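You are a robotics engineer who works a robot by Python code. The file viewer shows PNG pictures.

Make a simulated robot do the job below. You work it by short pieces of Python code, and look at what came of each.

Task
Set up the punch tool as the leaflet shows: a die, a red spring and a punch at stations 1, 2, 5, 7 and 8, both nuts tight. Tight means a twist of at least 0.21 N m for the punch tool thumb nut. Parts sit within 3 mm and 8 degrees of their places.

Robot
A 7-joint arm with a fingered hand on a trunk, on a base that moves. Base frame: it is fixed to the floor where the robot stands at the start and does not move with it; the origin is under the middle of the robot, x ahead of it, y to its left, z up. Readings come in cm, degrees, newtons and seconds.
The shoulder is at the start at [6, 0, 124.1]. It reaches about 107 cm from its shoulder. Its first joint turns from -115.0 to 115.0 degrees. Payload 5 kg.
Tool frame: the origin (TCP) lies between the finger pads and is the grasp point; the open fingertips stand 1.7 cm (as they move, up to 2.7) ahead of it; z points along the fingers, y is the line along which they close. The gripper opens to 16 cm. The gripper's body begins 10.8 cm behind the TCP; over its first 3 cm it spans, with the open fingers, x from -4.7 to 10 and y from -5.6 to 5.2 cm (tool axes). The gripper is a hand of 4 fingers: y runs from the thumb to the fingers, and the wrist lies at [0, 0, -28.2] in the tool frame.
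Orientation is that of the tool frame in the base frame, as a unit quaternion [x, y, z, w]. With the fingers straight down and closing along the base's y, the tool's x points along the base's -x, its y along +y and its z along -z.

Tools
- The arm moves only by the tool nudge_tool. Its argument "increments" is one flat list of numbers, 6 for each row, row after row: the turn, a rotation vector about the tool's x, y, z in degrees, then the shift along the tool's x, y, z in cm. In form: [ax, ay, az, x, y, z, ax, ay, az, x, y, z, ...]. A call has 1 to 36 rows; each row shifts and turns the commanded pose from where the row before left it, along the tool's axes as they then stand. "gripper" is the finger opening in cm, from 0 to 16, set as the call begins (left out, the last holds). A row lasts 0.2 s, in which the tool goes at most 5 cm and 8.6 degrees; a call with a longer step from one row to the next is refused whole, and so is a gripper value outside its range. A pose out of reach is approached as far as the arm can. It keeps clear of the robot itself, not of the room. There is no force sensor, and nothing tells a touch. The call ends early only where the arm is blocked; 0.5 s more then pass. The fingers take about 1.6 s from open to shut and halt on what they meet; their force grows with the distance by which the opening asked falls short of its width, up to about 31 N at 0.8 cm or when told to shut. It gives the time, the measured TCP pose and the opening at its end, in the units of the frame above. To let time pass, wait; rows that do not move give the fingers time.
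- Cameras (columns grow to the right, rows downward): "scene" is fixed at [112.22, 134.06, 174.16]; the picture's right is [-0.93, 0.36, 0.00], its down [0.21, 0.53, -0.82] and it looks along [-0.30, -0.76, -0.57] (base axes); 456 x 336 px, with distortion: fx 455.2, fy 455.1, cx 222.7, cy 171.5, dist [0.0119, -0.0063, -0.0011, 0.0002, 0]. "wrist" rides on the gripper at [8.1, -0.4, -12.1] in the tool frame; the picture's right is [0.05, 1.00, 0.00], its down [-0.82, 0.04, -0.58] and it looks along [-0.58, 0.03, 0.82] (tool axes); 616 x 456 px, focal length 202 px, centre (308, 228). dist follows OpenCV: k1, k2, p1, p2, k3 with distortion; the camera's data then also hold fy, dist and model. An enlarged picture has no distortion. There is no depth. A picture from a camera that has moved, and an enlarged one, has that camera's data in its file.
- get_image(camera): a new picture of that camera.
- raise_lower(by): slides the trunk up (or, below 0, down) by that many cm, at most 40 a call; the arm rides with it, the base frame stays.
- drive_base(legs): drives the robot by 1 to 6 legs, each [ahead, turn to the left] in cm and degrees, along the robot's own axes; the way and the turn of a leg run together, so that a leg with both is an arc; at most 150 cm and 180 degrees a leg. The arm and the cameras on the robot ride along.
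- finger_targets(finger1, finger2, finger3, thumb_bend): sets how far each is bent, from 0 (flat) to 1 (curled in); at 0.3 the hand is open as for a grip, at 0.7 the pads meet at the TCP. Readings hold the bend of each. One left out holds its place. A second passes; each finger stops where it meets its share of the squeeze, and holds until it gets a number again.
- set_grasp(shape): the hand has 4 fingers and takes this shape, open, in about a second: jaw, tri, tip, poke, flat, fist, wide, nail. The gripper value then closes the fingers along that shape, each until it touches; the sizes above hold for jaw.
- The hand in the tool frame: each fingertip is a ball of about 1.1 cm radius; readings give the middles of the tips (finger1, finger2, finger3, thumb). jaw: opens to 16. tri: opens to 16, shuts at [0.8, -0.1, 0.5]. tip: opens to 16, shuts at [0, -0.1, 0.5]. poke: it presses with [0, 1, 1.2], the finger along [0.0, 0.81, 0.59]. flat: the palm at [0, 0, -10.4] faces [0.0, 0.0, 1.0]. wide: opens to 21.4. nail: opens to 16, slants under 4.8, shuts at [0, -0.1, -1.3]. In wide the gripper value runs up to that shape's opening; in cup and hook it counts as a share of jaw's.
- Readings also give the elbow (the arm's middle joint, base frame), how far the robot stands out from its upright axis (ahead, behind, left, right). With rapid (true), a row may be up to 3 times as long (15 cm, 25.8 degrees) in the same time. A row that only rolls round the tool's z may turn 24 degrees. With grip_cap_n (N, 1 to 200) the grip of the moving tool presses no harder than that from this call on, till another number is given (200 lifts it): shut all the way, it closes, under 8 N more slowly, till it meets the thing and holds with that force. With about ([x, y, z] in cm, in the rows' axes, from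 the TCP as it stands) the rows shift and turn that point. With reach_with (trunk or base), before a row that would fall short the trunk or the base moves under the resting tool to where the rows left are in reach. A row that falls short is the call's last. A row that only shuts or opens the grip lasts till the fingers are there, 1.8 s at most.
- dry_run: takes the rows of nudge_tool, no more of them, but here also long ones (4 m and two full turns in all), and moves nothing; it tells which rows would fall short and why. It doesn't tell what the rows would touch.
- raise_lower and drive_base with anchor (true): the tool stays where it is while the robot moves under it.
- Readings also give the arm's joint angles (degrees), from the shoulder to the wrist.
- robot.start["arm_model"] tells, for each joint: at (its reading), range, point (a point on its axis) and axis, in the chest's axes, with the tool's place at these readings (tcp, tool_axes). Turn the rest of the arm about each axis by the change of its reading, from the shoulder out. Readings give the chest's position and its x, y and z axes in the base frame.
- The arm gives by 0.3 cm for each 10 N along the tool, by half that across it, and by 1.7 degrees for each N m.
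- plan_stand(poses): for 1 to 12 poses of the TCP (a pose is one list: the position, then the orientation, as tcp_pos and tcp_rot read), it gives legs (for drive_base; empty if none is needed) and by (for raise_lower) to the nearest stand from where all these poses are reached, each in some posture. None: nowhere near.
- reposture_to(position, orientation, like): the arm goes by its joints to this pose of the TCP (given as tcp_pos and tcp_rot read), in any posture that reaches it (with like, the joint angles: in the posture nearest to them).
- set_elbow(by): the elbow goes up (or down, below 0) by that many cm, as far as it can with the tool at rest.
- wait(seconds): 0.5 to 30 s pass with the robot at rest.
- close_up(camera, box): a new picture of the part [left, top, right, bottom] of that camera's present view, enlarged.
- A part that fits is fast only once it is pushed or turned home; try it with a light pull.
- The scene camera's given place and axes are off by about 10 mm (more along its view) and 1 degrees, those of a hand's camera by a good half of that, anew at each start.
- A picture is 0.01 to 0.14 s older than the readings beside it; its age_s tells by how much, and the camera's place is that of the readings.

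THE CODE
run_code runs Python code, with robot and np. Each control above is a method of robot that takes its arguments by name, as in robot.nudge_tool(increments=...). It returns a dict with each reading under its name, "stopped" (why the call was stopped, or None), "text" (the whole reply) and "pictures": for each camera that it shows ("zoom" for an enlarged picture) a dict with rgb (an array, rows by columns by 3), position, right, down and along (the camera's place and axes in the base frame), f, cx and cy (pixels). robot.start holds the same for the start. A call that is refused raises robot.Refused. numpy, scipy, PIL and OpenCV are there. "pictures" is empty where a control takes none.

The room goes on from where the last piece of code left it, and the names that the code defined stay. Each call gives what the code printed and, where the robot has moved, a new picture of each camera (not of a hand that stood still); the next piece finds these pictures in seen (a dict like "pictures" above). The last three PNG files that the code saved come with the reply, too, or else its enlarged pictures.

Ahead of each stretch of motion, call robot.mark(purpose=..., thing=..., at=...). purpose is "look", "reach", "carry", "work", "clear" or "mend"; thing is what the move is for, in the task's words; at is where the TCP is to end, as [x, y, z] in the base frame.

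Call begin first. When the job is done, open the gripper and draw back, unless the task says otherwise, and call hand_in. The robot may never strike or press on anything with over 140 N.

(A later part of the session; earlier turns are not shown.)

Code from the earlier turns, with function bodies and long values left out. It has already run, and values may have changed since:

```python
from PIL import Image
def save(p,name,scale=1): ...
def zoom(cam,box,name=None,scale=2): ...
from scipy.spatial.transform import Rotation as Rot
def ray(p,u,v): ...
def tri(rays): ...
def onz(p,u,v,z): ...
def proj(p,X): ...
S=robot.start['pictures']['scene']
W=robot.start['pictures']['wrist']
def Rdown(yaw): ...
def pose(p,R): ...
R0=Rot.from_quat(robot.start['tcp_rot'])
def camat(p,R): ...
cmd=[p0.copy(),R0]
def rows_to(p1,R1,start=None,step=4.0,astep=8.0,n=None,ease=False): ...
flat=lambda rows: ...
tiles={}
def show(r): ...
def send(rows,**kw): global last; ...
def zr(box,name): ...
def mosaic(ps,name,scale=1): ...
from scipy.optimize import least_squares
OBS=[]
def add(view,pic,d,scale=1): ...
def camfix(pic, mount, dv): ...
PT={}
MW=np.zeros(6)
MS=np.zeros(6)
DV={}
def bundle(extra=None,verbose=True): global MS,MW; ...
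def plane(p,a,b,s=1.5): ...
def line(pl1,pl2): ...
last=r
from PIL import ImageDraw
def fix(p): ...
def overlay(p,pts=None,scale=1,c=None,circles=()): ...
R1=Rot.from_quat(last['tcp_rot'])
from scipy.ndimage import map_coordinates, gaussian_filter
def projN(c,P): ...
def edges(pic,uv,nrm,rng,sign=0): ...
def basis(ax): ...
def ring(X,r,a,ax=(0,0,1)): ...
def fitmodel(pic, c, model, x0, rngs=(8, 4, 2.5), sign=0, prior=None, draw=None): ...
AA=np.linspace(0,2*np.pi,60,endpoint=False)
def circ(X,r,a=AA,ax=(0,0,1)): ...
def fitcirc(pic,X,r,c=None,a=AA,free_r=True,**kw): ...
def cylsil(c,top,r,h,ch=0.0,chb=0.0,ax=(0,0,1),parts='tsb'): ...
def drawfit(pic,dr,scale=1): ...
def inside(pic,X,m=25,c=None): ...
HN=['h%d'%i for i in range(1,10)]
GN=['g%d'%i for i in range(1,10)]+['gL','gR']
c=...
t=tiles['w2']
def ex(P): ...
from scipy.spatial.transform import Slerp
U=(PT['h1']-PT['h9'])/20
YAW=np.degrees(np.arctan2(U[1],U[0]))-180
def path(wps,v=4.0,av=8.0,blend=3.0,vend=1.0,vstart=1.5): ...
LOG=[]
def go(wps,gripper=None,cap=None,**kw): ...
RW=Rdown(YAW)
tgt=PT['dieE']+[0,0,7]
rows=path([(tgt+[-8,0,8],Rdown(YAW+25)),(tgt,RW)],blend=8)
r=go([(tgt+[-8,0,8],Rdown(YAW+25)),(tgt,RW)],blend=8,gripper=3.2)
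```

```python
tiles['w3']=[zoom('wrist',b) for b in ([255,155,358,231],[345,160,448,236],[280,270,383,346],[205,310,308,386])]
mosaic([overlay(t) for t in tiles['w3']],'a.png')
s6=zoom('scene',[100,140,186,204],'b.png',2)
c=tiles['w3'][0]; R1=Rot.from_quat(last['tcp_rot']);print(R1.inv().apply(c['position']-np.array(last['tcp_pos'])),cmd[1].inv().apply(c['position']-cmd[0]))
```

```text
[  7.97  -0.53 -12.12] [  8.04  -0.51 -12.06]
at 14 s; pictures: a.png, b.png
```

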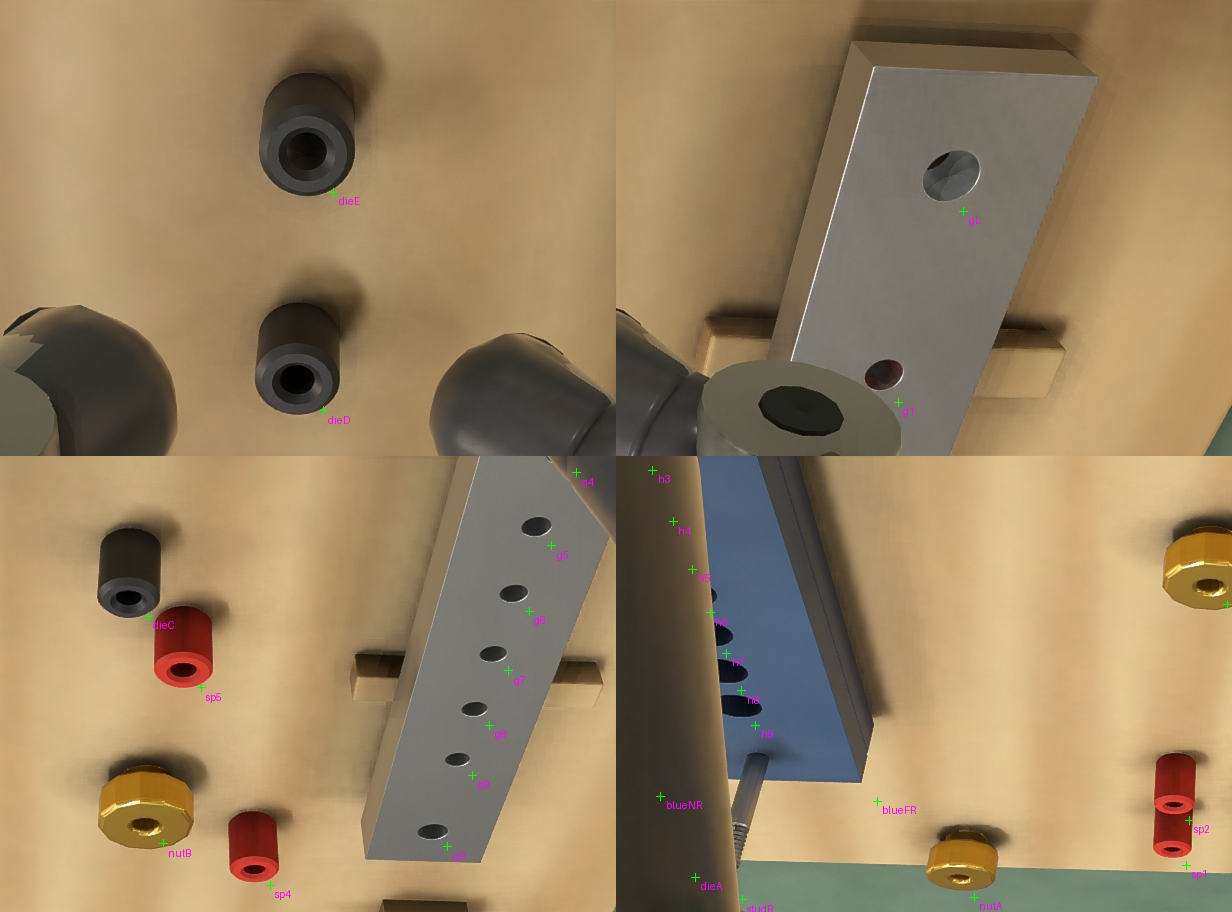

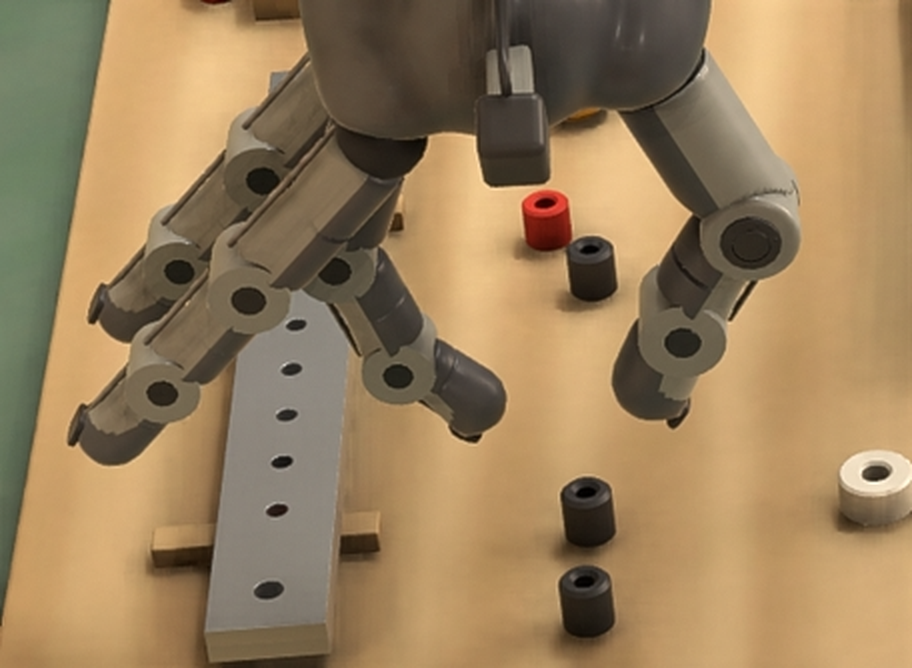

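```python
t=tiles['w3']
add('w3',t[0],dict(dieE=(306.5,154),dieD=(297,382)))
add('w3',t[1],dict(gL=(335.5,175.5),g1=(268,374.5)))
add('w3',t[2],dict(dieC=(128,143.5),sp5=(183.5,214),nutB=(145.5,369),sp4=(254,413),g5=(536,70),g6=(513.5,137),g7=(493,197.5),g8=(474,253),g9=(457,303),gR=(433,375.5)))
add('w3',t[3],dict(blueFR=(245.5,326),nutA=(344,423),sp2=(557,348),sp1=(556,393),h9=(124,250)))
bundle(ex)
for k in sorted(PT): print(k,PT[k],end='; ')
print()
def camv(p,view): return camfix(p,MS,np.zeros(6)) if view=='s' else camfix(p,MW,DV.get(view,np.zeros(6)))
mosaic([overlay(t,c=camv(t,'w3')) for t in tiles['w3']],'a.png')
dr=[]
for k in('dieE','dieD'):
    c=camv(t[0],'w3');X=PT[k]
    x,e,q=fitmodel(t[0],c,lambda y:cylsil(c,[y[0],y[1],X[2]],y[2],y[3],ch=.12,chb=.1),[X[0],X[1],.8,1.8],draw=dr,sign=1);print(k,x,e,q)
save(drawfit(t[0],dr,2),'b.png')
```

```text
MW [-0.35 -0.27  0.1 ] [ 0.24 -0.3  -0.24] MS [-0.41 -0.29  0.65] [ 0.33  0.76 -0.98]
w0 [ 0.08  0.12 -0.02] [-0.02  0.01 -0.09]
w1 [-0.04  0.07  0.03] [-0.06 -0.04  0.04]
w2 [ 0.   -0.07 -0.01] [ 0.08  0.03 -0.  ]
w3 [-0.15  0.1  -0.01] [ 0.01 -0.01  0.04]
w0 rms 0.41 []
w0 rms 0.48 []
w0 rms 0.63 [('dieD', 2.1)]
w1 rms 0.23 []
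w1 rms 1.02 [('dieC', 2.9)]
w1 rms 1.35 [('dieD', 3.4)]
s rms 0.50 []
s rms 0.32 []
s rms 0.50 []
s rms 0.19 []
w0 rms 0.21 []
w1 rms 0.29 []
w2 rms 0.10 []
w2 rms 0.32 []
w2 rms 0.43 []
s rms 0.13 []
w2 rms 0.47 []
w3 rms 0.25 []
w3 rms 0.22 []
w3 rms 0.55 []
w3 rms 0.62 []
blueFL [77.98 14.3  85.43]; blueFR [ 69.71 -16.53  85.43]; blueNR [ 62.09 -14.48  85.43]; dieA [ 58.72 -23.39  84.98]; dieB [ 93.17 -37.03  84.99]; dieC [87.28  4.58 84.98]; dieD [90.8  17.58 84.98]; dieE [91.96 21.93 84.98]; g1 [99.98 15.28 85.3 ]; g2 [99.33 12.87 85.3 ]; g3 [98.67 10.46 85.3 ]; g4 [98.02  8.04 85.3 ]; g5 [97.37  5.63 85.29]; g6 [96.72  3.22 85.3 ]; g7 [96.07  0.8  85.29]; g8 [95.42 -1.61 85.3 ]; g9 [94.76 -4.03 85.29]; gL [101.02  19.15  85.3 ]; gR [93.73 -7.89 85.29]; h1 [73.21  9.38 85.43]; h2 [72.56  6.97 85.43]; h3 [71.91  4.55 85.43]; h4 [71.26  2.14 85.43]; h5 [70.61 -0.28 85.43]; h6 [69.97 -2.69 85.43]; h7 [69.32 -5.1  85.43]; h8 [68.67 -7.52 85.43]; h9 [68.02 -9.93 85.42]; nutA [ 69.13 -28.3   84.78]; nutB [85.11 -6.78 84.78]; p1 [ 88.3  -33.93  87.04]; p2 [ 89.32 -30.13  87.04]; p3 [ 90.35 -26.26  87.04]; p4 [ 91.38 -22.43  87.04]; p5 [ 92.42 -18.54  87.04]; sp1 [ 78.85 -26.78  84.81]; sp2 [ 80.   -22.43  84.81]; sp3 [ 95.28 -19.64  84.8 ]; sp4 [ 87.91 -10.06  84.81]; sp5 [87.95  1.04 84.81]; spcA [ 83.35 -27.57  84.51]; spcB [81.98 19.46 84.51]; studL [74.22 13.25 89.09]; studR [ 66.98 -13.79  89.09]; 
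dieE [91.96 21.94  0.8   1.74] 0.12831743147835298 0.8970588235294118
dieD [90.78 17.57  0.8   1.75] 0.13988162640467824 0.9411764705882353
at 14 s; pictures: a.png, b.png
```

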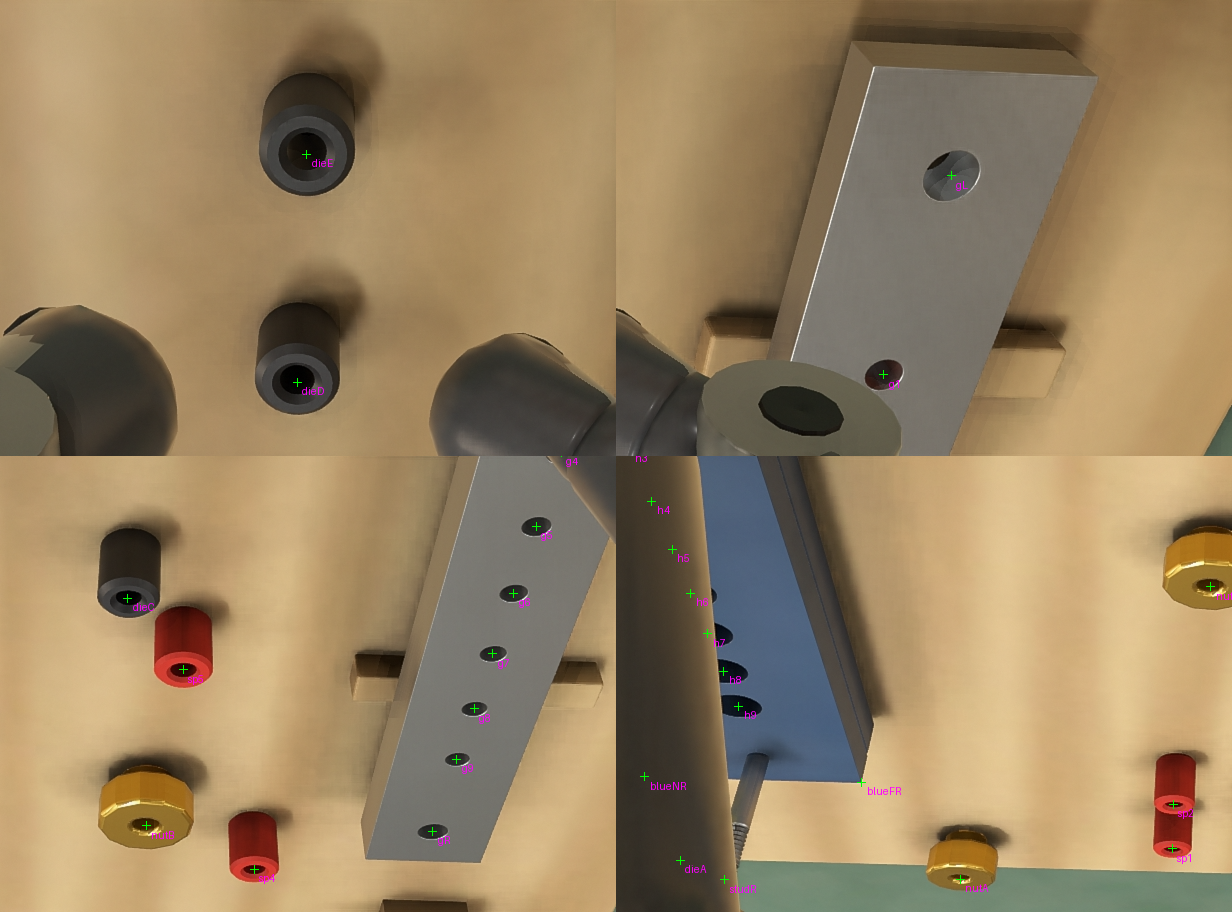

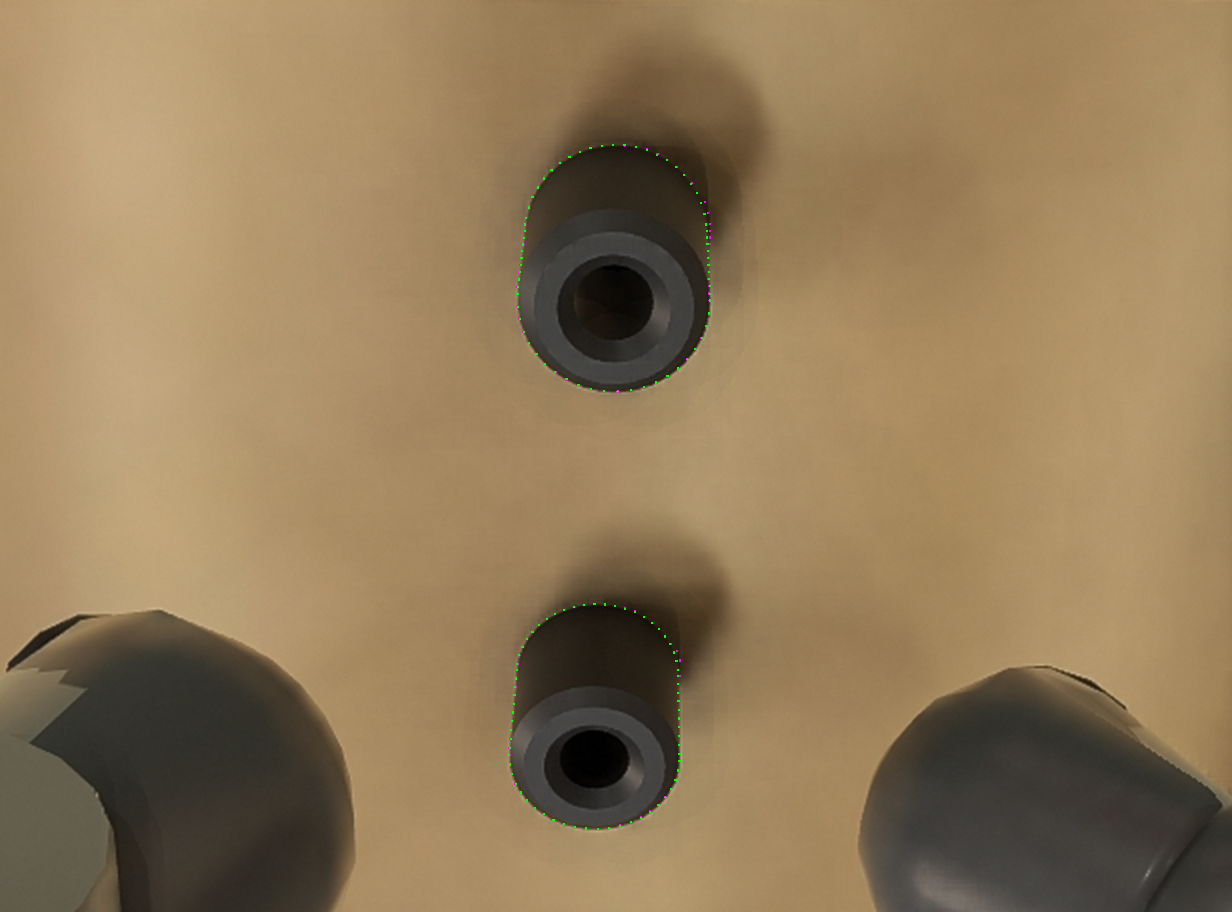

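```python
def sphsil(c,X,r,angs):
    d=np.array(X)-c['position'];L=np.linalg.norm(d);d/=L;e1=c['right']-d*(d@c['right']);e1/=np.linalg.norm(e1);e2=np.cross(d,e1)
    cen=np.array(X)-d*r*r/L;rr=r*np.sqrt(1-(r/L)**2);a=np.radians(angs)
    return cen+rr*(np.outer(np.cos(a),e1)+np.outer(np.sin(a),e2)),np.outer(-np.sin(a),e1)+np.outer(np.cos(a),e2)
zf=zoom('wrist',[250,190,362,273]);c=camv(zf,'w3');dr=[]
for nm,loc,r0,ang in(('f',[0,2.68,.66],1.05,np.linspace(110,260,40)),('t',[0.02,-2.81,.35],1.2,np.linspace(-80,30,40))):
    X=cmd[0]+cmd[1].apply(loc)
    dr.append((projN(c,sphsil(c,X,r0,np.linspace(0,360,60))[0]),np.zeros((0,2))))
    x,e,q=fitmodel(zf,c,lambda y:sphsil(c,X+c['right']*y[0]+c['down']*y[1],y[2],ang),[0,0,r0],rngs=(14,8,4,3),sign=1);print(nm,x,e,q)
save(drawfit(zf,dr,2),'a.png')
cs=camv(s6,'s');dr=[]
for loc,r0 in(([0,2.68,.66],1.05),([0.02,-2.81,.35],1.2),([3,12.45,-1.5],1.05),([-3,12.5,-1.55],1.05)):
    dr.append((projN(cs,sphsil(cs,cmd[0]+cmd[1].apply(loc),r0,np.linspace(0,360,40))[0]),np.zeros((0,2))))
save(drawfit(s6,dr,2),'b.png')
```

```text
f [-0.12  0.27  1.07] 0.3875704358847636 0.875
t [-0.13  0.23  1.24] 0.2730816787768471 0.925
at 14 s; pictures: a.png, b.png
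```

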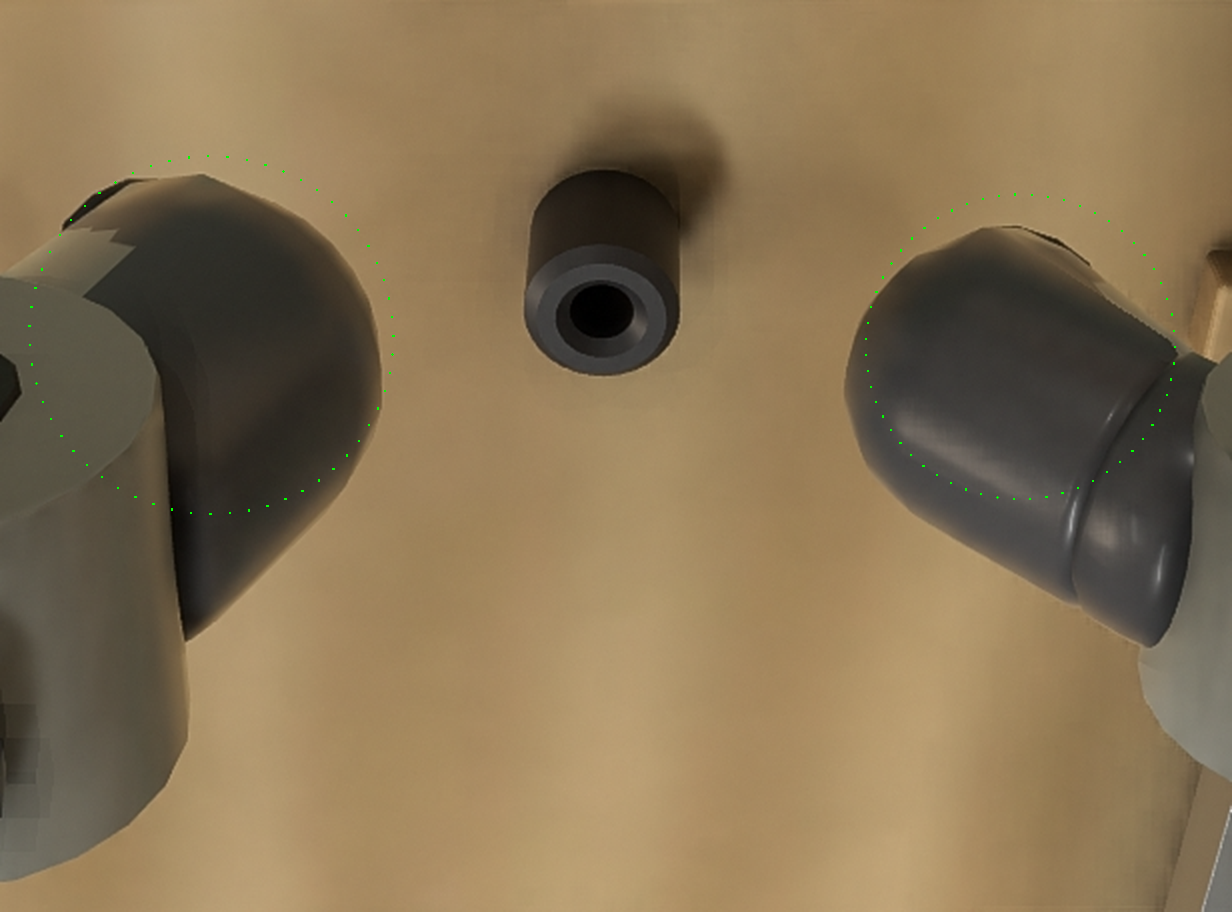

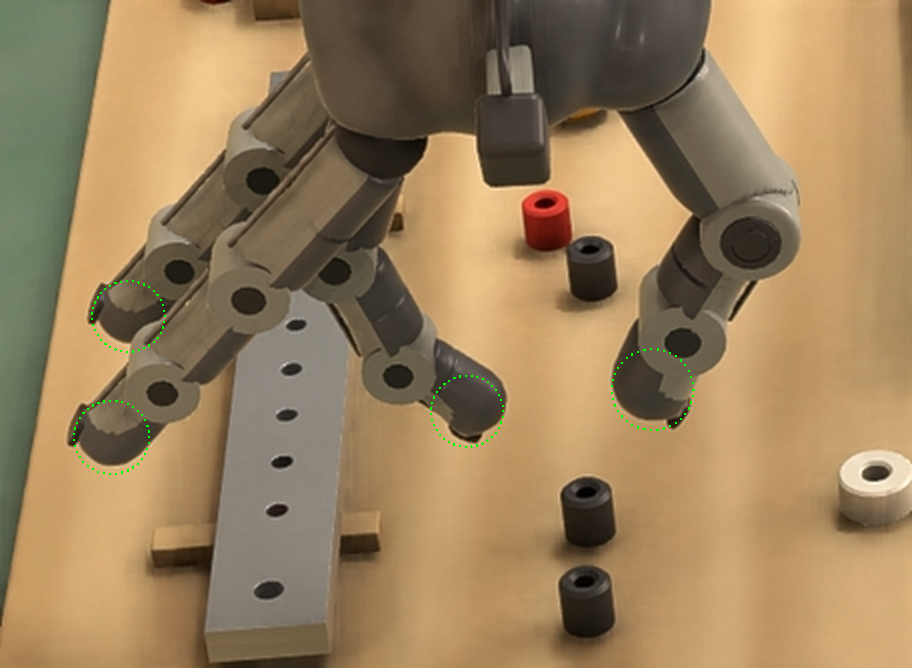

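```python
CP=np.array([8.07,-0.44,-12.12])
def camR(p): return Rot.from_matrix(np.array([p['right'],p['down'],p['along']]).T)
CR=Rot.concatenate([R0.inv()*camR(W),Rot.from_quat(tiles['w1pose'][1]).inv()*camR(tiles['w1'][0]),Rot.from_quat([-0.412,0.907,0.0375,0.0805]).inv()*camR(tiles['w2'][0]),Rot.from_quat(last['tcp_rot']).inv()*camR(zf),RW.inv()*camR(zf)]).mean()
print(np.round(CR.as_matrix().T,4).tolist())
def toolpose(pic,dv=np.zeros(6)):
    R=Rot.from_rotvec(dv[:3])*camR(pic)*CR.inv(); return pic['position']+dv[3:]-R.apply(CP),R
c=camv(zf,'w3');TIPOBS=[]
for loc,o in(([0,2.68,.66],(-.12,.27)),([0.02,-2.81,.35],(-.13,.23))):
    X=cmd[0]+cmd[1].apply(loc);TIPOBS.append(('w3',zf,np.array(loc),zf,proj(c,X+c['right']*o[0]+c['down']*o[1]),3.0))
for loc,o in(([0,2.68,.66],(2,-7)),([0.02,-2.81,.35],(0,-9)),([3,12.45,-1.5],(0,-9)),([-3,12.5,-1.55],(0,-8))):
    TIPOBS.append(('w3',zf,np.array(loc),s6,proj(cs,cmd[0]+cmd[1].apply(loc))+np.array(o)/2,1.5))
def bundle(extra=None,verbose=True):
    global MW,MS
    names=sorted({o[2] for o in OBS}); views=sorted({o[0] for o in OBS if o[0]!='s'})
    x0=np.concatenate([MW,MS]+[DV.get(v,np.zeros(6)) for v in views]+[PT[n] for n in names]); nv=len(views)
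    groups={}
    for o in OBS: groups.setdefault((o[0],o[1]['f'],o[1]['cx'],o[1]['cy']),[]).append(o)
    G=[(k[0],g[0][1],[names.index(o[2]) for o in g],np.array([[o[3],o[4]] for o in g])) for k,g in groups.items()]
    def res(x,full=False):
        P=x[12+6*nv:].reshape(-1,3);out=[];dv=lambda v:x[12+6*views.index(v):18+6*views.index(v)]
        for v,pic,idx,uv in G:
            c=camfix(pic,x[6:12],np.zeros(6)) if v=='s' else camfix(pic,x[:6],dv(v))
            out.append(((projN(c,P[idx])-uv)/0.8).ravel())
        for v,wp,loc,pic,uv,sg in TIPOBS:
            p,R=toolpose(wp,dv(v));c=camfix(pic,x[:6],dv(v)) if pic is wp else camfix(pic,x[6:12],np.zeros(6))
            out.append((proj(c,p+R.apply(loc))-uv)/sg)
        if full: return out
        out+=[x[:3]/0.01,x[3:6]/0.5,x[6:9]/0.017,x[9:12]/1.2]
        for i in range(nv): out+=[x[12+6*i:15+6*i]/0.0015,x[15+6*i:18+6*i]/0.06]
        if extra: out.append(np.array(extra(dict(zip(names,P)))))
        return np.concatenate(out)
    s=least_squares(res,x0,loss='soft_l1',f_scale=2,x_scale='jac',max_nfev=15);x=s.x
    MW,MS=x[:6],x[6:12]
    for i,v in enumerate(views): DV[v]=x[12+6*i:18+6*i]
    for n,P in zip(names,x[12+6*nv:].reshape(-1,3)): PT[n]=P
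    if verbose:
        print('MW',np.degrees(MW[:3]),MW[3:],'MS',np.degrees(MS[:3]),MS[3:])
        for v in views: print(v,np.degrees(DV[v][:3]),DV[v][3:])
        o=res(x,True);print('rms',np.sqrt(np.mean(np.concatenate(o[:len(G)])**2))*.8,'tips',np.array(o[len(G):]).ravel())
OBS[:]=[o for o in OBS if not(o[0] in('w0','w1') and o[2] in('dieC','dieD'))]
bundle(ex)
for k in sorted(PT): print(k,PT[k],end='; ')
print();print(toolpose(zf,DV['w3'])[0],cmd[0])
```

```text
[[0.0514, 0.9987, -0.0005], [-0.8163, 0.0417, -0.5762], [-0.5754, 0.03, 0.8173]]
MW [-0.34 -0.27  0.08] [ 0.24 -0.48 -0.04] MS [-0.41 -0.33  0.65] [ 0.44  0.98 -0.85]
w0 [ 0.08  0.11 -0.03] [ 0.01  0.02 -0.07]
w1 [-0.07  0.09  0.03] [-0.06 -0.02  0.03]
w2 [ 0.03 -0.08  0.  ] [0.05 0.02 0.  ]
w3 [-0.18  0.11 -0.01] [-0.   -0.02  0.03]
rms 0.28176549955867963 tips [ 0.97 -0.95 -0.18  0.16  0.03 -0.74  0.67 -0.2   0.68  0.22  0.66 -0.18]
blueFL [77.97 14.31 85.16]; blueFR [ 69.71 -16.53  85.16]; blueNR [ 62.09 -14.47  85.16]; dieA [ 58.71 -23.38  84.73]; dieB [ 93.18 -37.02  84.74]; dieC [87.28  4.61 84.74]; dieD [90.8  17.62 84.74]; dieE [91.96 21.95 84.74]; g1 [99.97 15.3  85.02]; g2 [99.32 12.89 85.02]; g3 [98.67 10.47 85.02]; g4 [98.02  8.06 85.02]; g5 [97.37  5.65 85.02]; g6 [96.72  3.23 85.02]; g7 [96.07  0.82 85.02]; g8 [95.42 -1.6  85.02]; g9 [94.77 -4.01 85.02]; gL [101.01  19.17  85.02]; gR [93.74 -7.87 85.02]; h1 [73.2   9.4  85.16]; h2 [72.55  6.98 85.16]; h3 [71.91  4.57 85.16]; h4 [71.26  2.15 85.16]; h5 [70.61 -0.26 85.16]; h6 [69.97 -2.68 85.16]; h7 [69.32 -5.09 85.16]; h8 [68.67 -7.51 85.16]; h9 [68.03 -9.92 85.15]; nutA [ 69.14 -28.3   84.51]; nutB [85.11 -6.77 84.51]; p1 [ 88.31 -33.93  86.77]; p2 [ 89.34 -30.13  86.77]; p3 [ 90.37 -26.25  86.77]; p4 [ 91.4  -22.43  86.76]; p5 [ 92.43 -18.53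  86.77]; sp1 [ 78.87 -26.78  84.53]; sp2 [ 80.01 -22.43  84.54]; sp3 [ 95.3  -19.64  84.53]; sp4 [ 87.92 -10.05  84.54]; sp5 [87.95  1.05 84.53]; spcA [ 83.36 -27.57  84.24]; spcB [81.97 19.48 84.24]; studL [74.21 13.27 88.82]; studR [ 66.99 -13.78  88.82]; 
[91.87 21.28 91.84] [91.99 21.34 91.85]
at 14 s; pictures: none, as the robot has not moved
```

```python
ZB=82.94
U=(PT['h1']-PT['h9'])/20;U[2]=0;YAW=np.degrees(np.arctan2(U[1],U[0]))-180;Wd=np.array([U[1],-U[0],0])
def RG(yaw=None,th=-3,lean=0): return Rdown(YAW if yaw is None else yaw)*Rot.from_euler('y',lean,degrees=True)*Rot.from_euler('x',th,degrees=True)
PIN=np.array([0,0,.5]);Z=np.array([0,0,1.])
E=toolpose(zf,DV['w3'])[0]-cmd[0]
def tcp_for(X,R,loc=PIN): return np.array(X)-R.apply(loc)-E
R=RG();tgt=tcp_for([PT['dieE'][0],PT['dieE'][1],ZB+1.58],R)
robot.mark(purpose='reach',thing='die',at=list(tgt))
r=go([(tgt+3*Z,R),(tgt,R)],vend=.6,blend=1.5);print(r['fingertips'])
za=zoom('wrist',[256,175,359,251]);zb=zoom('scene',[118,168,194,224])
c=fix(za);dr=[]
x,e,q=fitmodel(za,c,lambda y:cylsil(c,y,.8,1.8,ch=.15,chb=.15),PT['dieE'],draw=dr,sign=1,rngs=(14,8,4,2.5));print(x,e,q,PT['dieE'])
p,Rt=toolpose(za);print('die top in tool',Rt.inv().apply(x-p),p-cmd[0])
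save(drawfit(za,dr,2),'a.png');save(zb,'b.png',2)
```

```text
t 15.2 stopped None tcp [91.89, 21.89, 85.0] cmd [92.05 22.02 85.03] drot [-0.09  0.09 -0.28] w 3.21 J [-29.3, 74.7, -4.6, 47.3, -14.7, 65.4, 22.1]
[[3.0, 12.45, -1.5], [0.0, 2.68, 0.66], [-2.98, 12.53, -1.58], [0.04, -2.81, 0.35]]
[92.03 22.04 84.82] 0.23875253808305766 0.8529411764705882 [91.96 21.95 84.74]
die top in tool [ 0.13 -0.01  0.17] [-0.05 -0.11 -0.04]
at 15 s; pictures: scene, wrist, a.png, b.png
```

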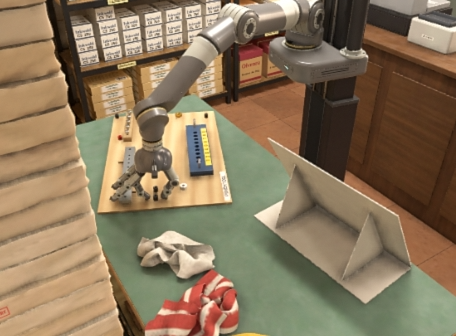

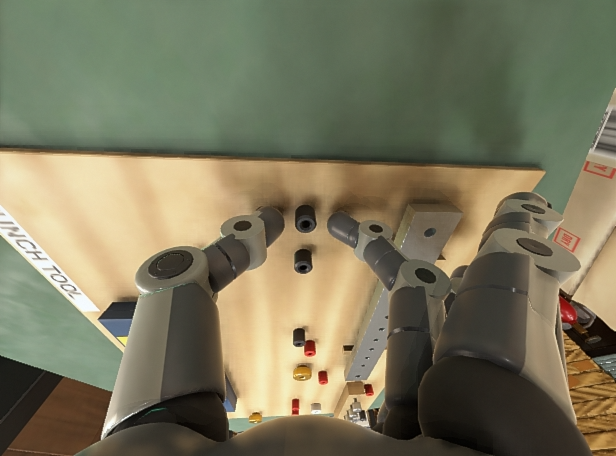

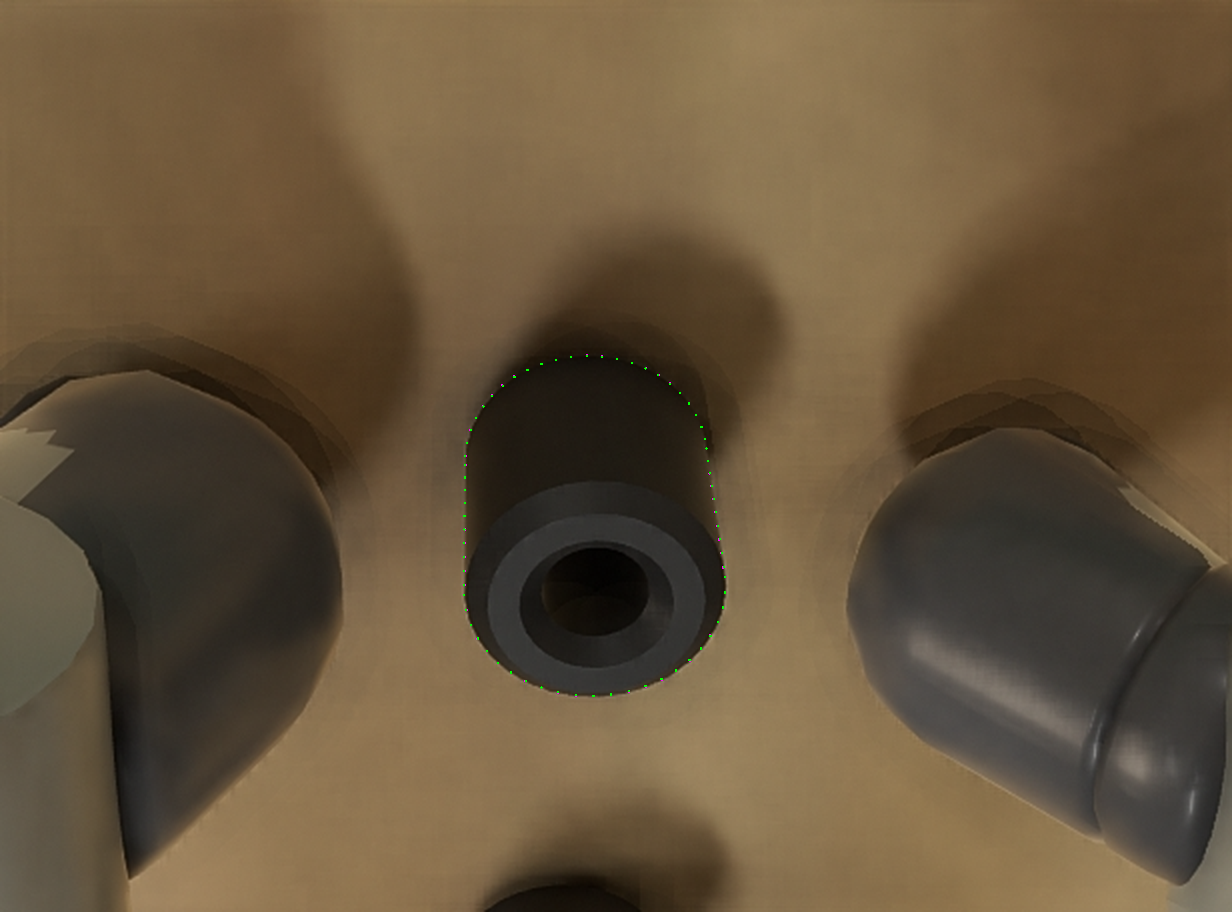

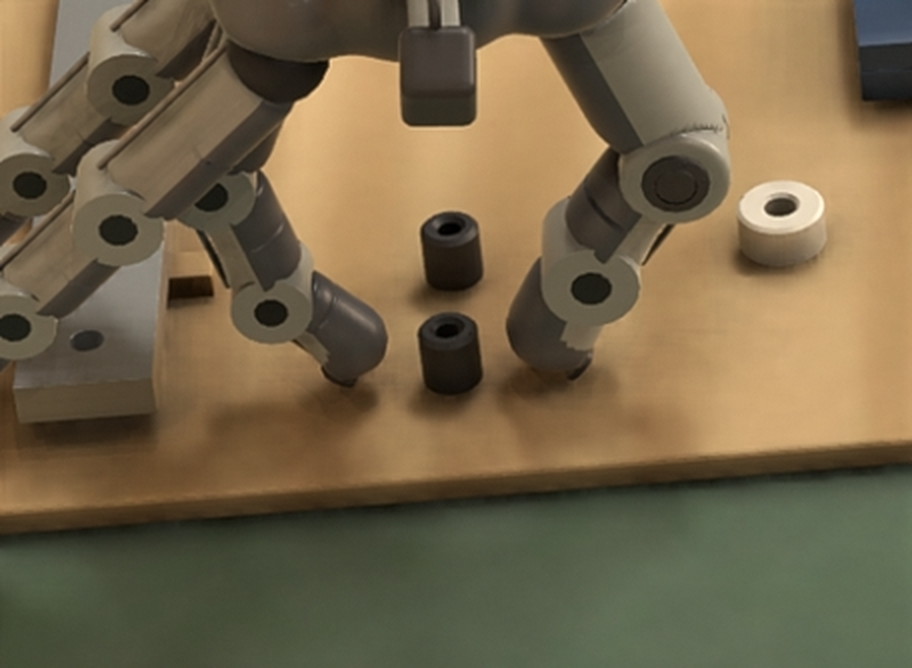

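```python
def grip(w,cap=None,n=1):
    k={'gripper':w}
    if cap: k['grip_cap_n']=cap
    r=send([[0]*6]*n,**k);print(r['fingertips'],r['bend']);return r
r=grip(0,8)
za=zoom('wrist',[256,175,359,251]);zb=zoom('scene',[118,168,194,224])
save(za,'a.png',2);save(zb,'b.png',2)
```

```text
t 16.9 stopped None tcp [91.87, 21.89, 84.95] cmd [92.05 22.02 85.03] drot [-0.07  0.25 -0.28] w 1.3 J [-29.3, 74.7, -4.6, 47.4, -14.7, 65.2, 22.2]
[[2.93, 11.32, -0.53], [0.0, 1.41, 0.58], [-2.99, 11.24, -0.48], [0.03, -1.89, 0.41]] [0.12, 0.68, 0.12, 0.66]
at 17 s; pictures: scene, wrist, a.png, b.png
```

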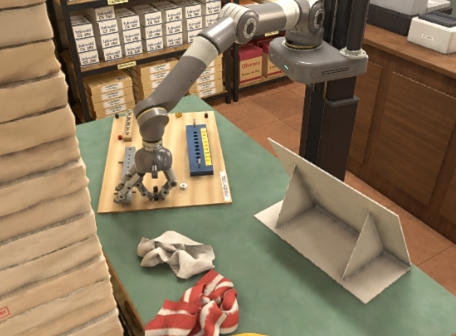

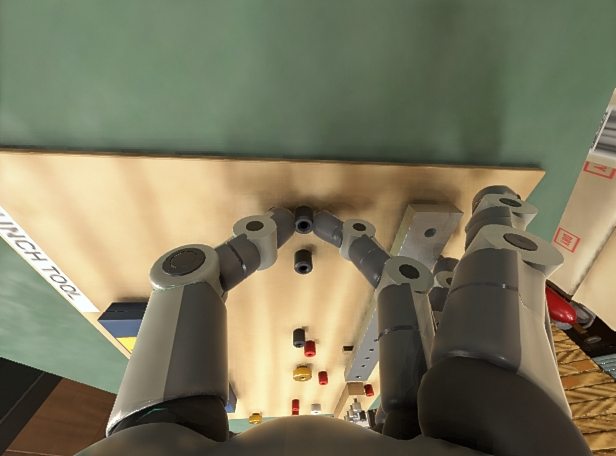

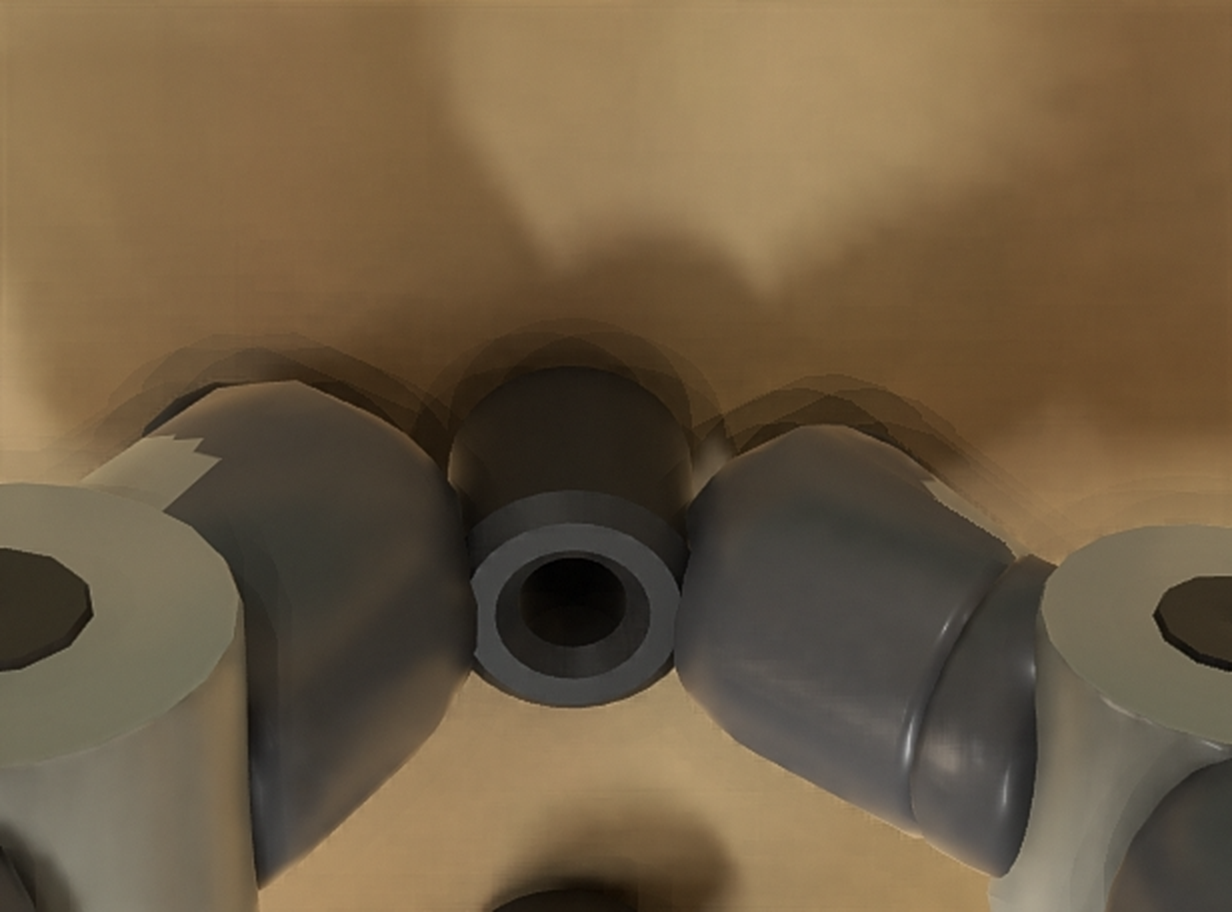

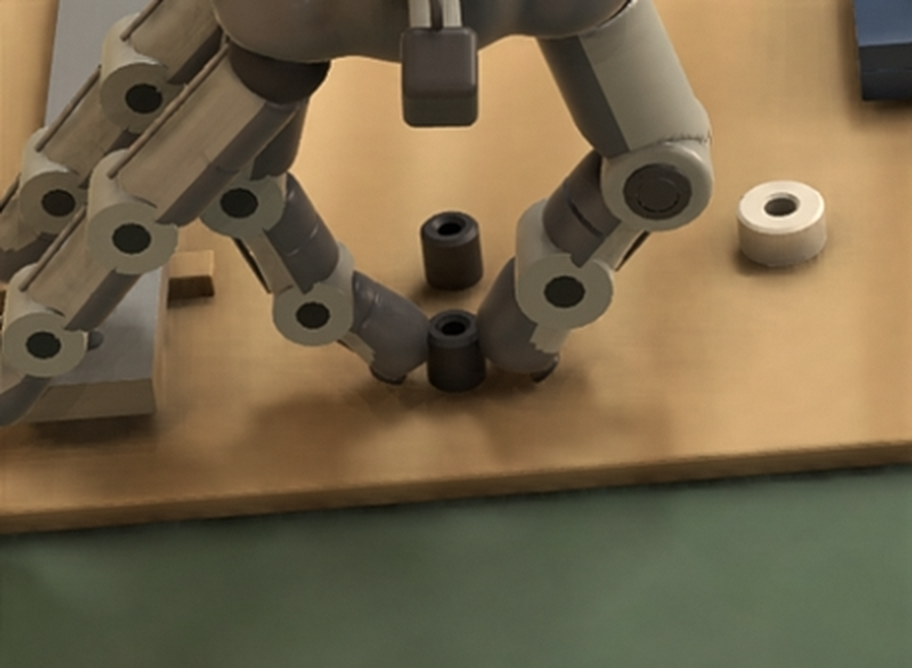

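```python
t=tiles['w3'][0];c=camv(t,'w3')
for k in('dieE','dieD'):
    for r0 in(.65,.48):
        X,rr,e,q=fitcirc(t,PT[k],r0,c=c,rngs=(3,2,2));print(k,X,'%.4f'%rr,e,q)
R=RG();HOLD=np.array([0.03,-0.15,0.5])
tgt=tcp_for(PT['h8']+(1.0+1.55)*Z,R,HOLD)
robot.mark(purpose='carry',thing='die',at=list(tgt))
up=cmd[0]+5.5*Z;mid=tgt.copy();mid[2]=up[2]
r=go([(up,R),(mid,R),(tgt,R)],vstart=.8,vend=.7,blend=3);print(r['fingertips'])
za=zoom('wrist',[256,170,359,246]);zc=zoom('wrist',[240,70,380,174]);zb=zoom('scene',[160,110,236,166])
save(overlay(za,scale=2),'a.png');save(zb,'b.png',2);save(overlay(zc),'c.png')
```

```text
dieE [91.95 21.95 84.74] 0.6619 0.09081752949392147 0.9166666666666666
dieE [91.95 21.95 84.74] 0.4686 0.08505165482700092 0.9333333333333333
dieD [90.77 17.57 84.74] 0.6813 0.3366668787649831 0.7666666666666667
dieD [90.78 17.59 84.74] 0.4679 0.07041662578910324 0.95
t 20.2 stopped None tcp [68.95, -7.7, 88.21] cmd [68.91 -7.51 88.22] drot [-0.07  0.25 -0.28] w 1.28 J [-6.4, 37.7, -1.5, 123.3, -4.1, 18.7, 13.4]
[[2.96, 9.41, 0.39], [0.0, 1.41, 0.58], [-3.0, 9.46, 0.48], [0.03, -1.89, 0.41]]
at 20 s; pictures: scene, wrist, a.png, b.png, c.png
```

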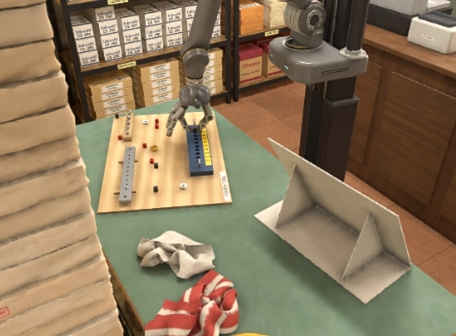

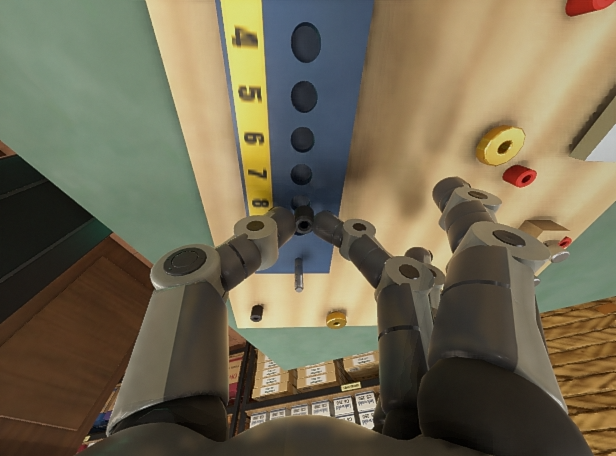

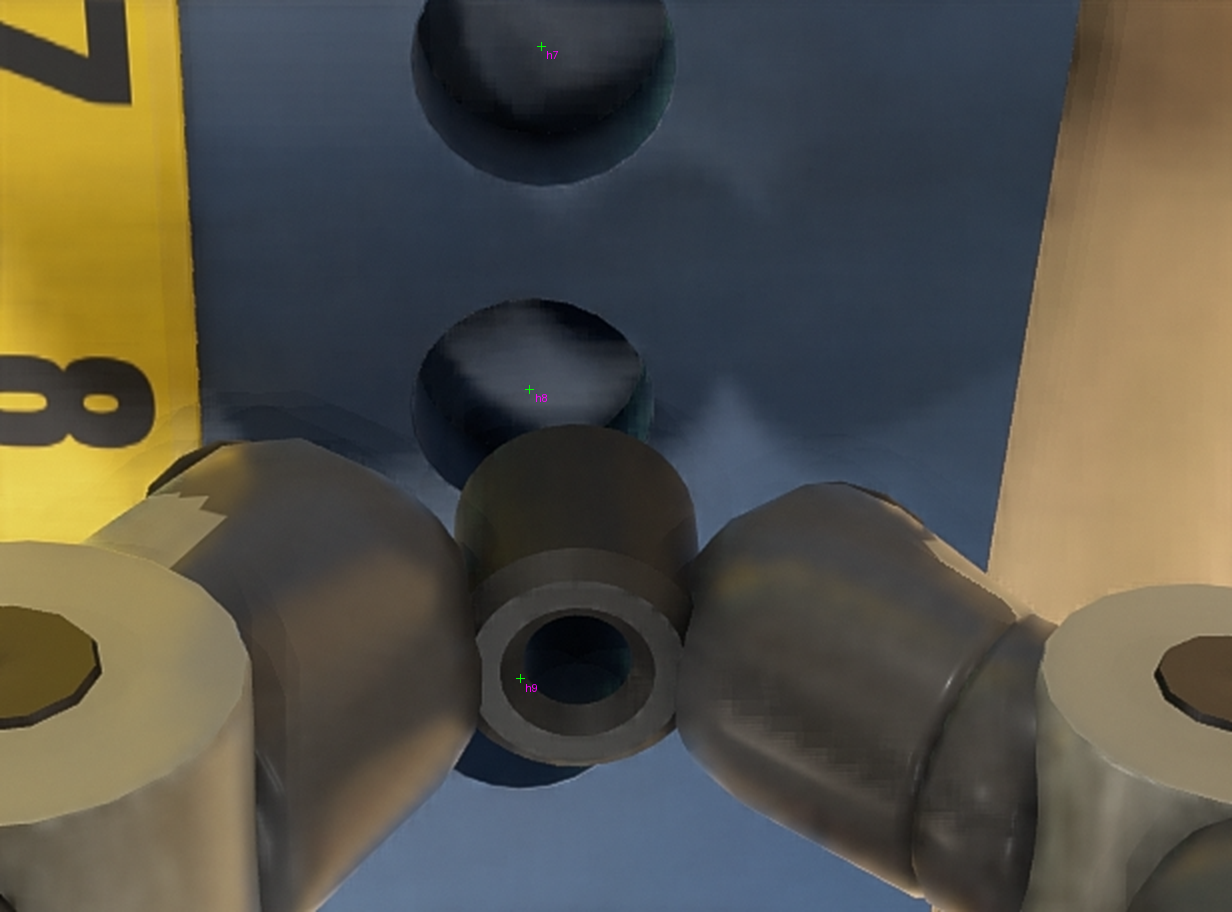

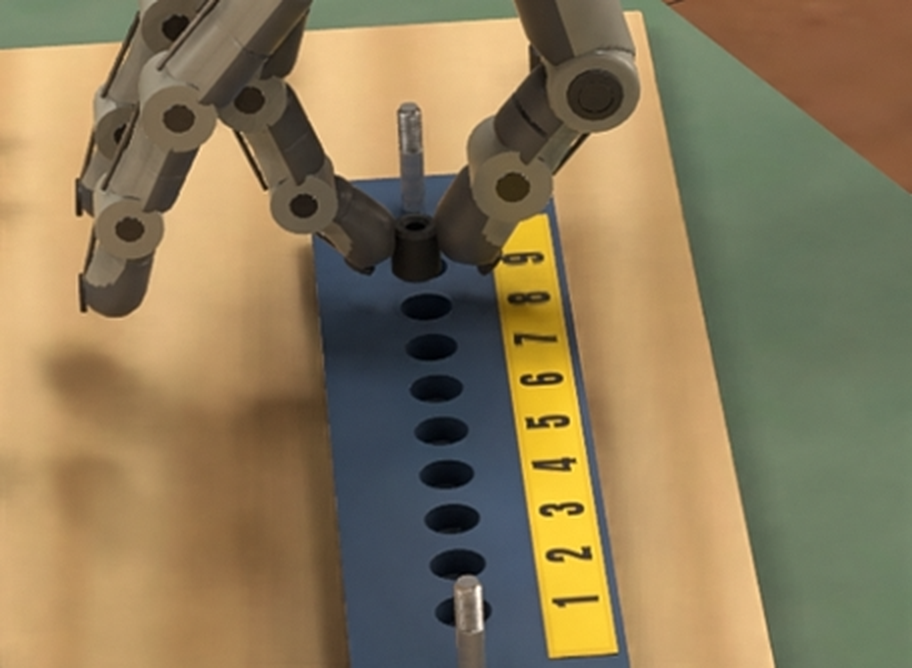

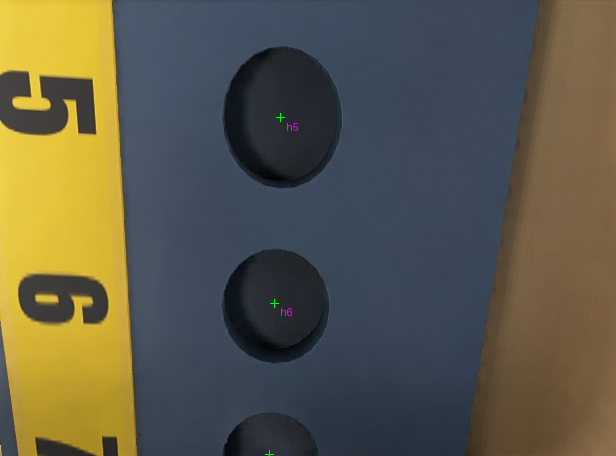

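```python
def fitmulti(items,camf,x0,prior,rngs=(12,6,3,2),draw=None):
    # items: (pic, model(x,c)->(P,T), sign); camf(pic,x)->camera
    x=np.array(x0,float);x0=x.copy()
    for rng in rngs:
        D=[]
        for pic,model,sign in items:
            c=camf(pic,x);P,T=model(x,c);uv=projN(c,P);t=projN(c,P+T*1e-3)-uv;t/=np.linalg.norm(t,axis=1)[:,None];n=np.c_[t[:,1],-t[:,0]]
            if sign: n*=np.sign(((uv-uv.mean(0))*n).sum(1))[:,None]
            e,ok=edges(pic,uv,n,rng,sign);D.append((e,n,ok))
        def f(y):
            cs={};o=[]
            for (pic,model,sign),(e,n,ok) in zip(items,D):
                if id(pic) not in cs: cs[id(pic)]=camf(pic,y)
                c=cs[id(pic)];o.append(((projN(c,model(y,c)[0])-e)*n).sum(1)[ok])
            return np.concatenate(o)
        fs=max(.5,rng/6)
        def g(y):
            r=f(y);return np.r_[np.sign(r)*fs*np.sqrt(np.log1p((r/fs)**2)),(y-x0)/prior]
        x=least_squares(g,x,x_scale=prior).x
    rr=np.abs(f(x));ntot=sum(len(d[2]) for d in D)
    if draw is not None:
        for (pic,model,sign),(e,n,ok) in zip(items,D):
            c=camf(pic,x);draw.setdefault(id(pic),[]).append((projN(c,model(x,c)[0]),e[ok]))
    return x,float(np.median(rr)),float((rr<1).sum()/ntot)
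def locate(pics,feats,draw=None,rngs=(16,8,4,2.5),x0=None):
    # feats: (point, radius, angles, sign)
    items=[]
    for p in pics:
        for X,rad,a,sg in feats:
            if inside(p,X,-10): items.append((p,(lambda x,c,X=X,rad=rad,a=a:circ(X,rad,a)),sg))
    x,e,q=fitmulti(items,lambda p,x:camfix(p,MW,x),np.zeros(6) if x0 is None else x0,np.array([.001]*3+[.15]*3),rngs=rngs,draw=draw)
    print('locate',np.degrees(x[:3]),x[3:],'med %.2f good %.2f n %d'%(e,q,len(items)));return x
AU=np.radians(YAW+180)
def arc(mid,half,n=30): return AU+np.radians(mid+np.linspace(-half,half,n))
RH=.833
def tilt(y): return np.array([y[3],y[4],1.])/np.linalg.norm([y[3],y[4],1.])
def fitheld(pic,dv,top0,rings,h,draw=None,rngs=(14,7,3.5,2),prior=(.3,.3,.3,.1,.1),ax0=(0,0)):
    # rings: (depth below the top, radius, centre angle from the side facing the camera, half width)
    c=camfix(pic,MW,dv);d=c['position']-top0;a0=np.arctan2(d[1],d[0])
    items=[(pic,(lambda y,c,dz=dz,rad=rad,m=m,hw=hw:circ(y[:3]-tilt(y)*dz,rad,a0+np.radians(m+np.linspace(-hw,hw,int(hw/3))),tilt(y))),0) for dz,rad,m,hw in rings]
    y,e,q=fitmulti(items,lambda p,x:c,np.r_[top0,ax0],np.array(prior),rngs=rngs,draw=draw)
    print('held top',y[:3],'tilt u,w deg',np.degrees([tilt(y)@U,tilt(y)@Wd]),'med %.2f good %.2f'%(e,q));return y[:3],tilt(y),y[:3]-tilt(y)*h
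DIE=[(0,.468,0,178),(0,.662,0,65),(0,.662,180,50),(.14,.8,0,45),(1.66,.8,0,70)]
def uwz(d): return np.array([d@U,d@Wd,d[2]])
zd=zoom('wrist',[240,10,380,114]);dr={}
dv=locate([za,zc,zd],[(PT[k],RH,AA,1) for k in('h4','h5','h6','h7')]+[(PT['h8'],RH,arc(0,80),0)],draw=dr)
p,Rt=toolpose(za,dv);print('tool-cmd',p-cmd[0],np.degrees((Rt*cmd[1].inv()).as_rotvec()))
top,ax,bot=fitheld(za,dv,p+Rt.apply([0.03,-.12,.18]),DIE,1.8,draw=dr)
print('top in tool',Rt.inv().apply(top-p),'bottom - hole',uwz(bot-PT['h8']))
save(drawfit(za,dr[id(za)],2),'a.png')
cs=fix(zb);save(overlay(zb,{},2,circles=[(top,.66),(bot+.14*ax,.8)]+[(PT[k],RH,(255,0,255)) for k in HN]),'b.png')
```

```text
locate [-0.03  0.01 -0.  ] [-0.    0.02 -0.26] med 0.47 good 0.78 n 7
tool-cmd [ 0.02 -0.37 -0.01] [ 0.03 -0.01  0.26]
held top [68.84 -7.74 88.12] tilt u,w deg [ 0.62 -1.44] med 0.10 good 0.86
top in tool [ 0.12 -0.12  0.1 ] bottom - hole [-0.2   0.27  1.16]
at 20 s; pictures: a.png, b.png
```

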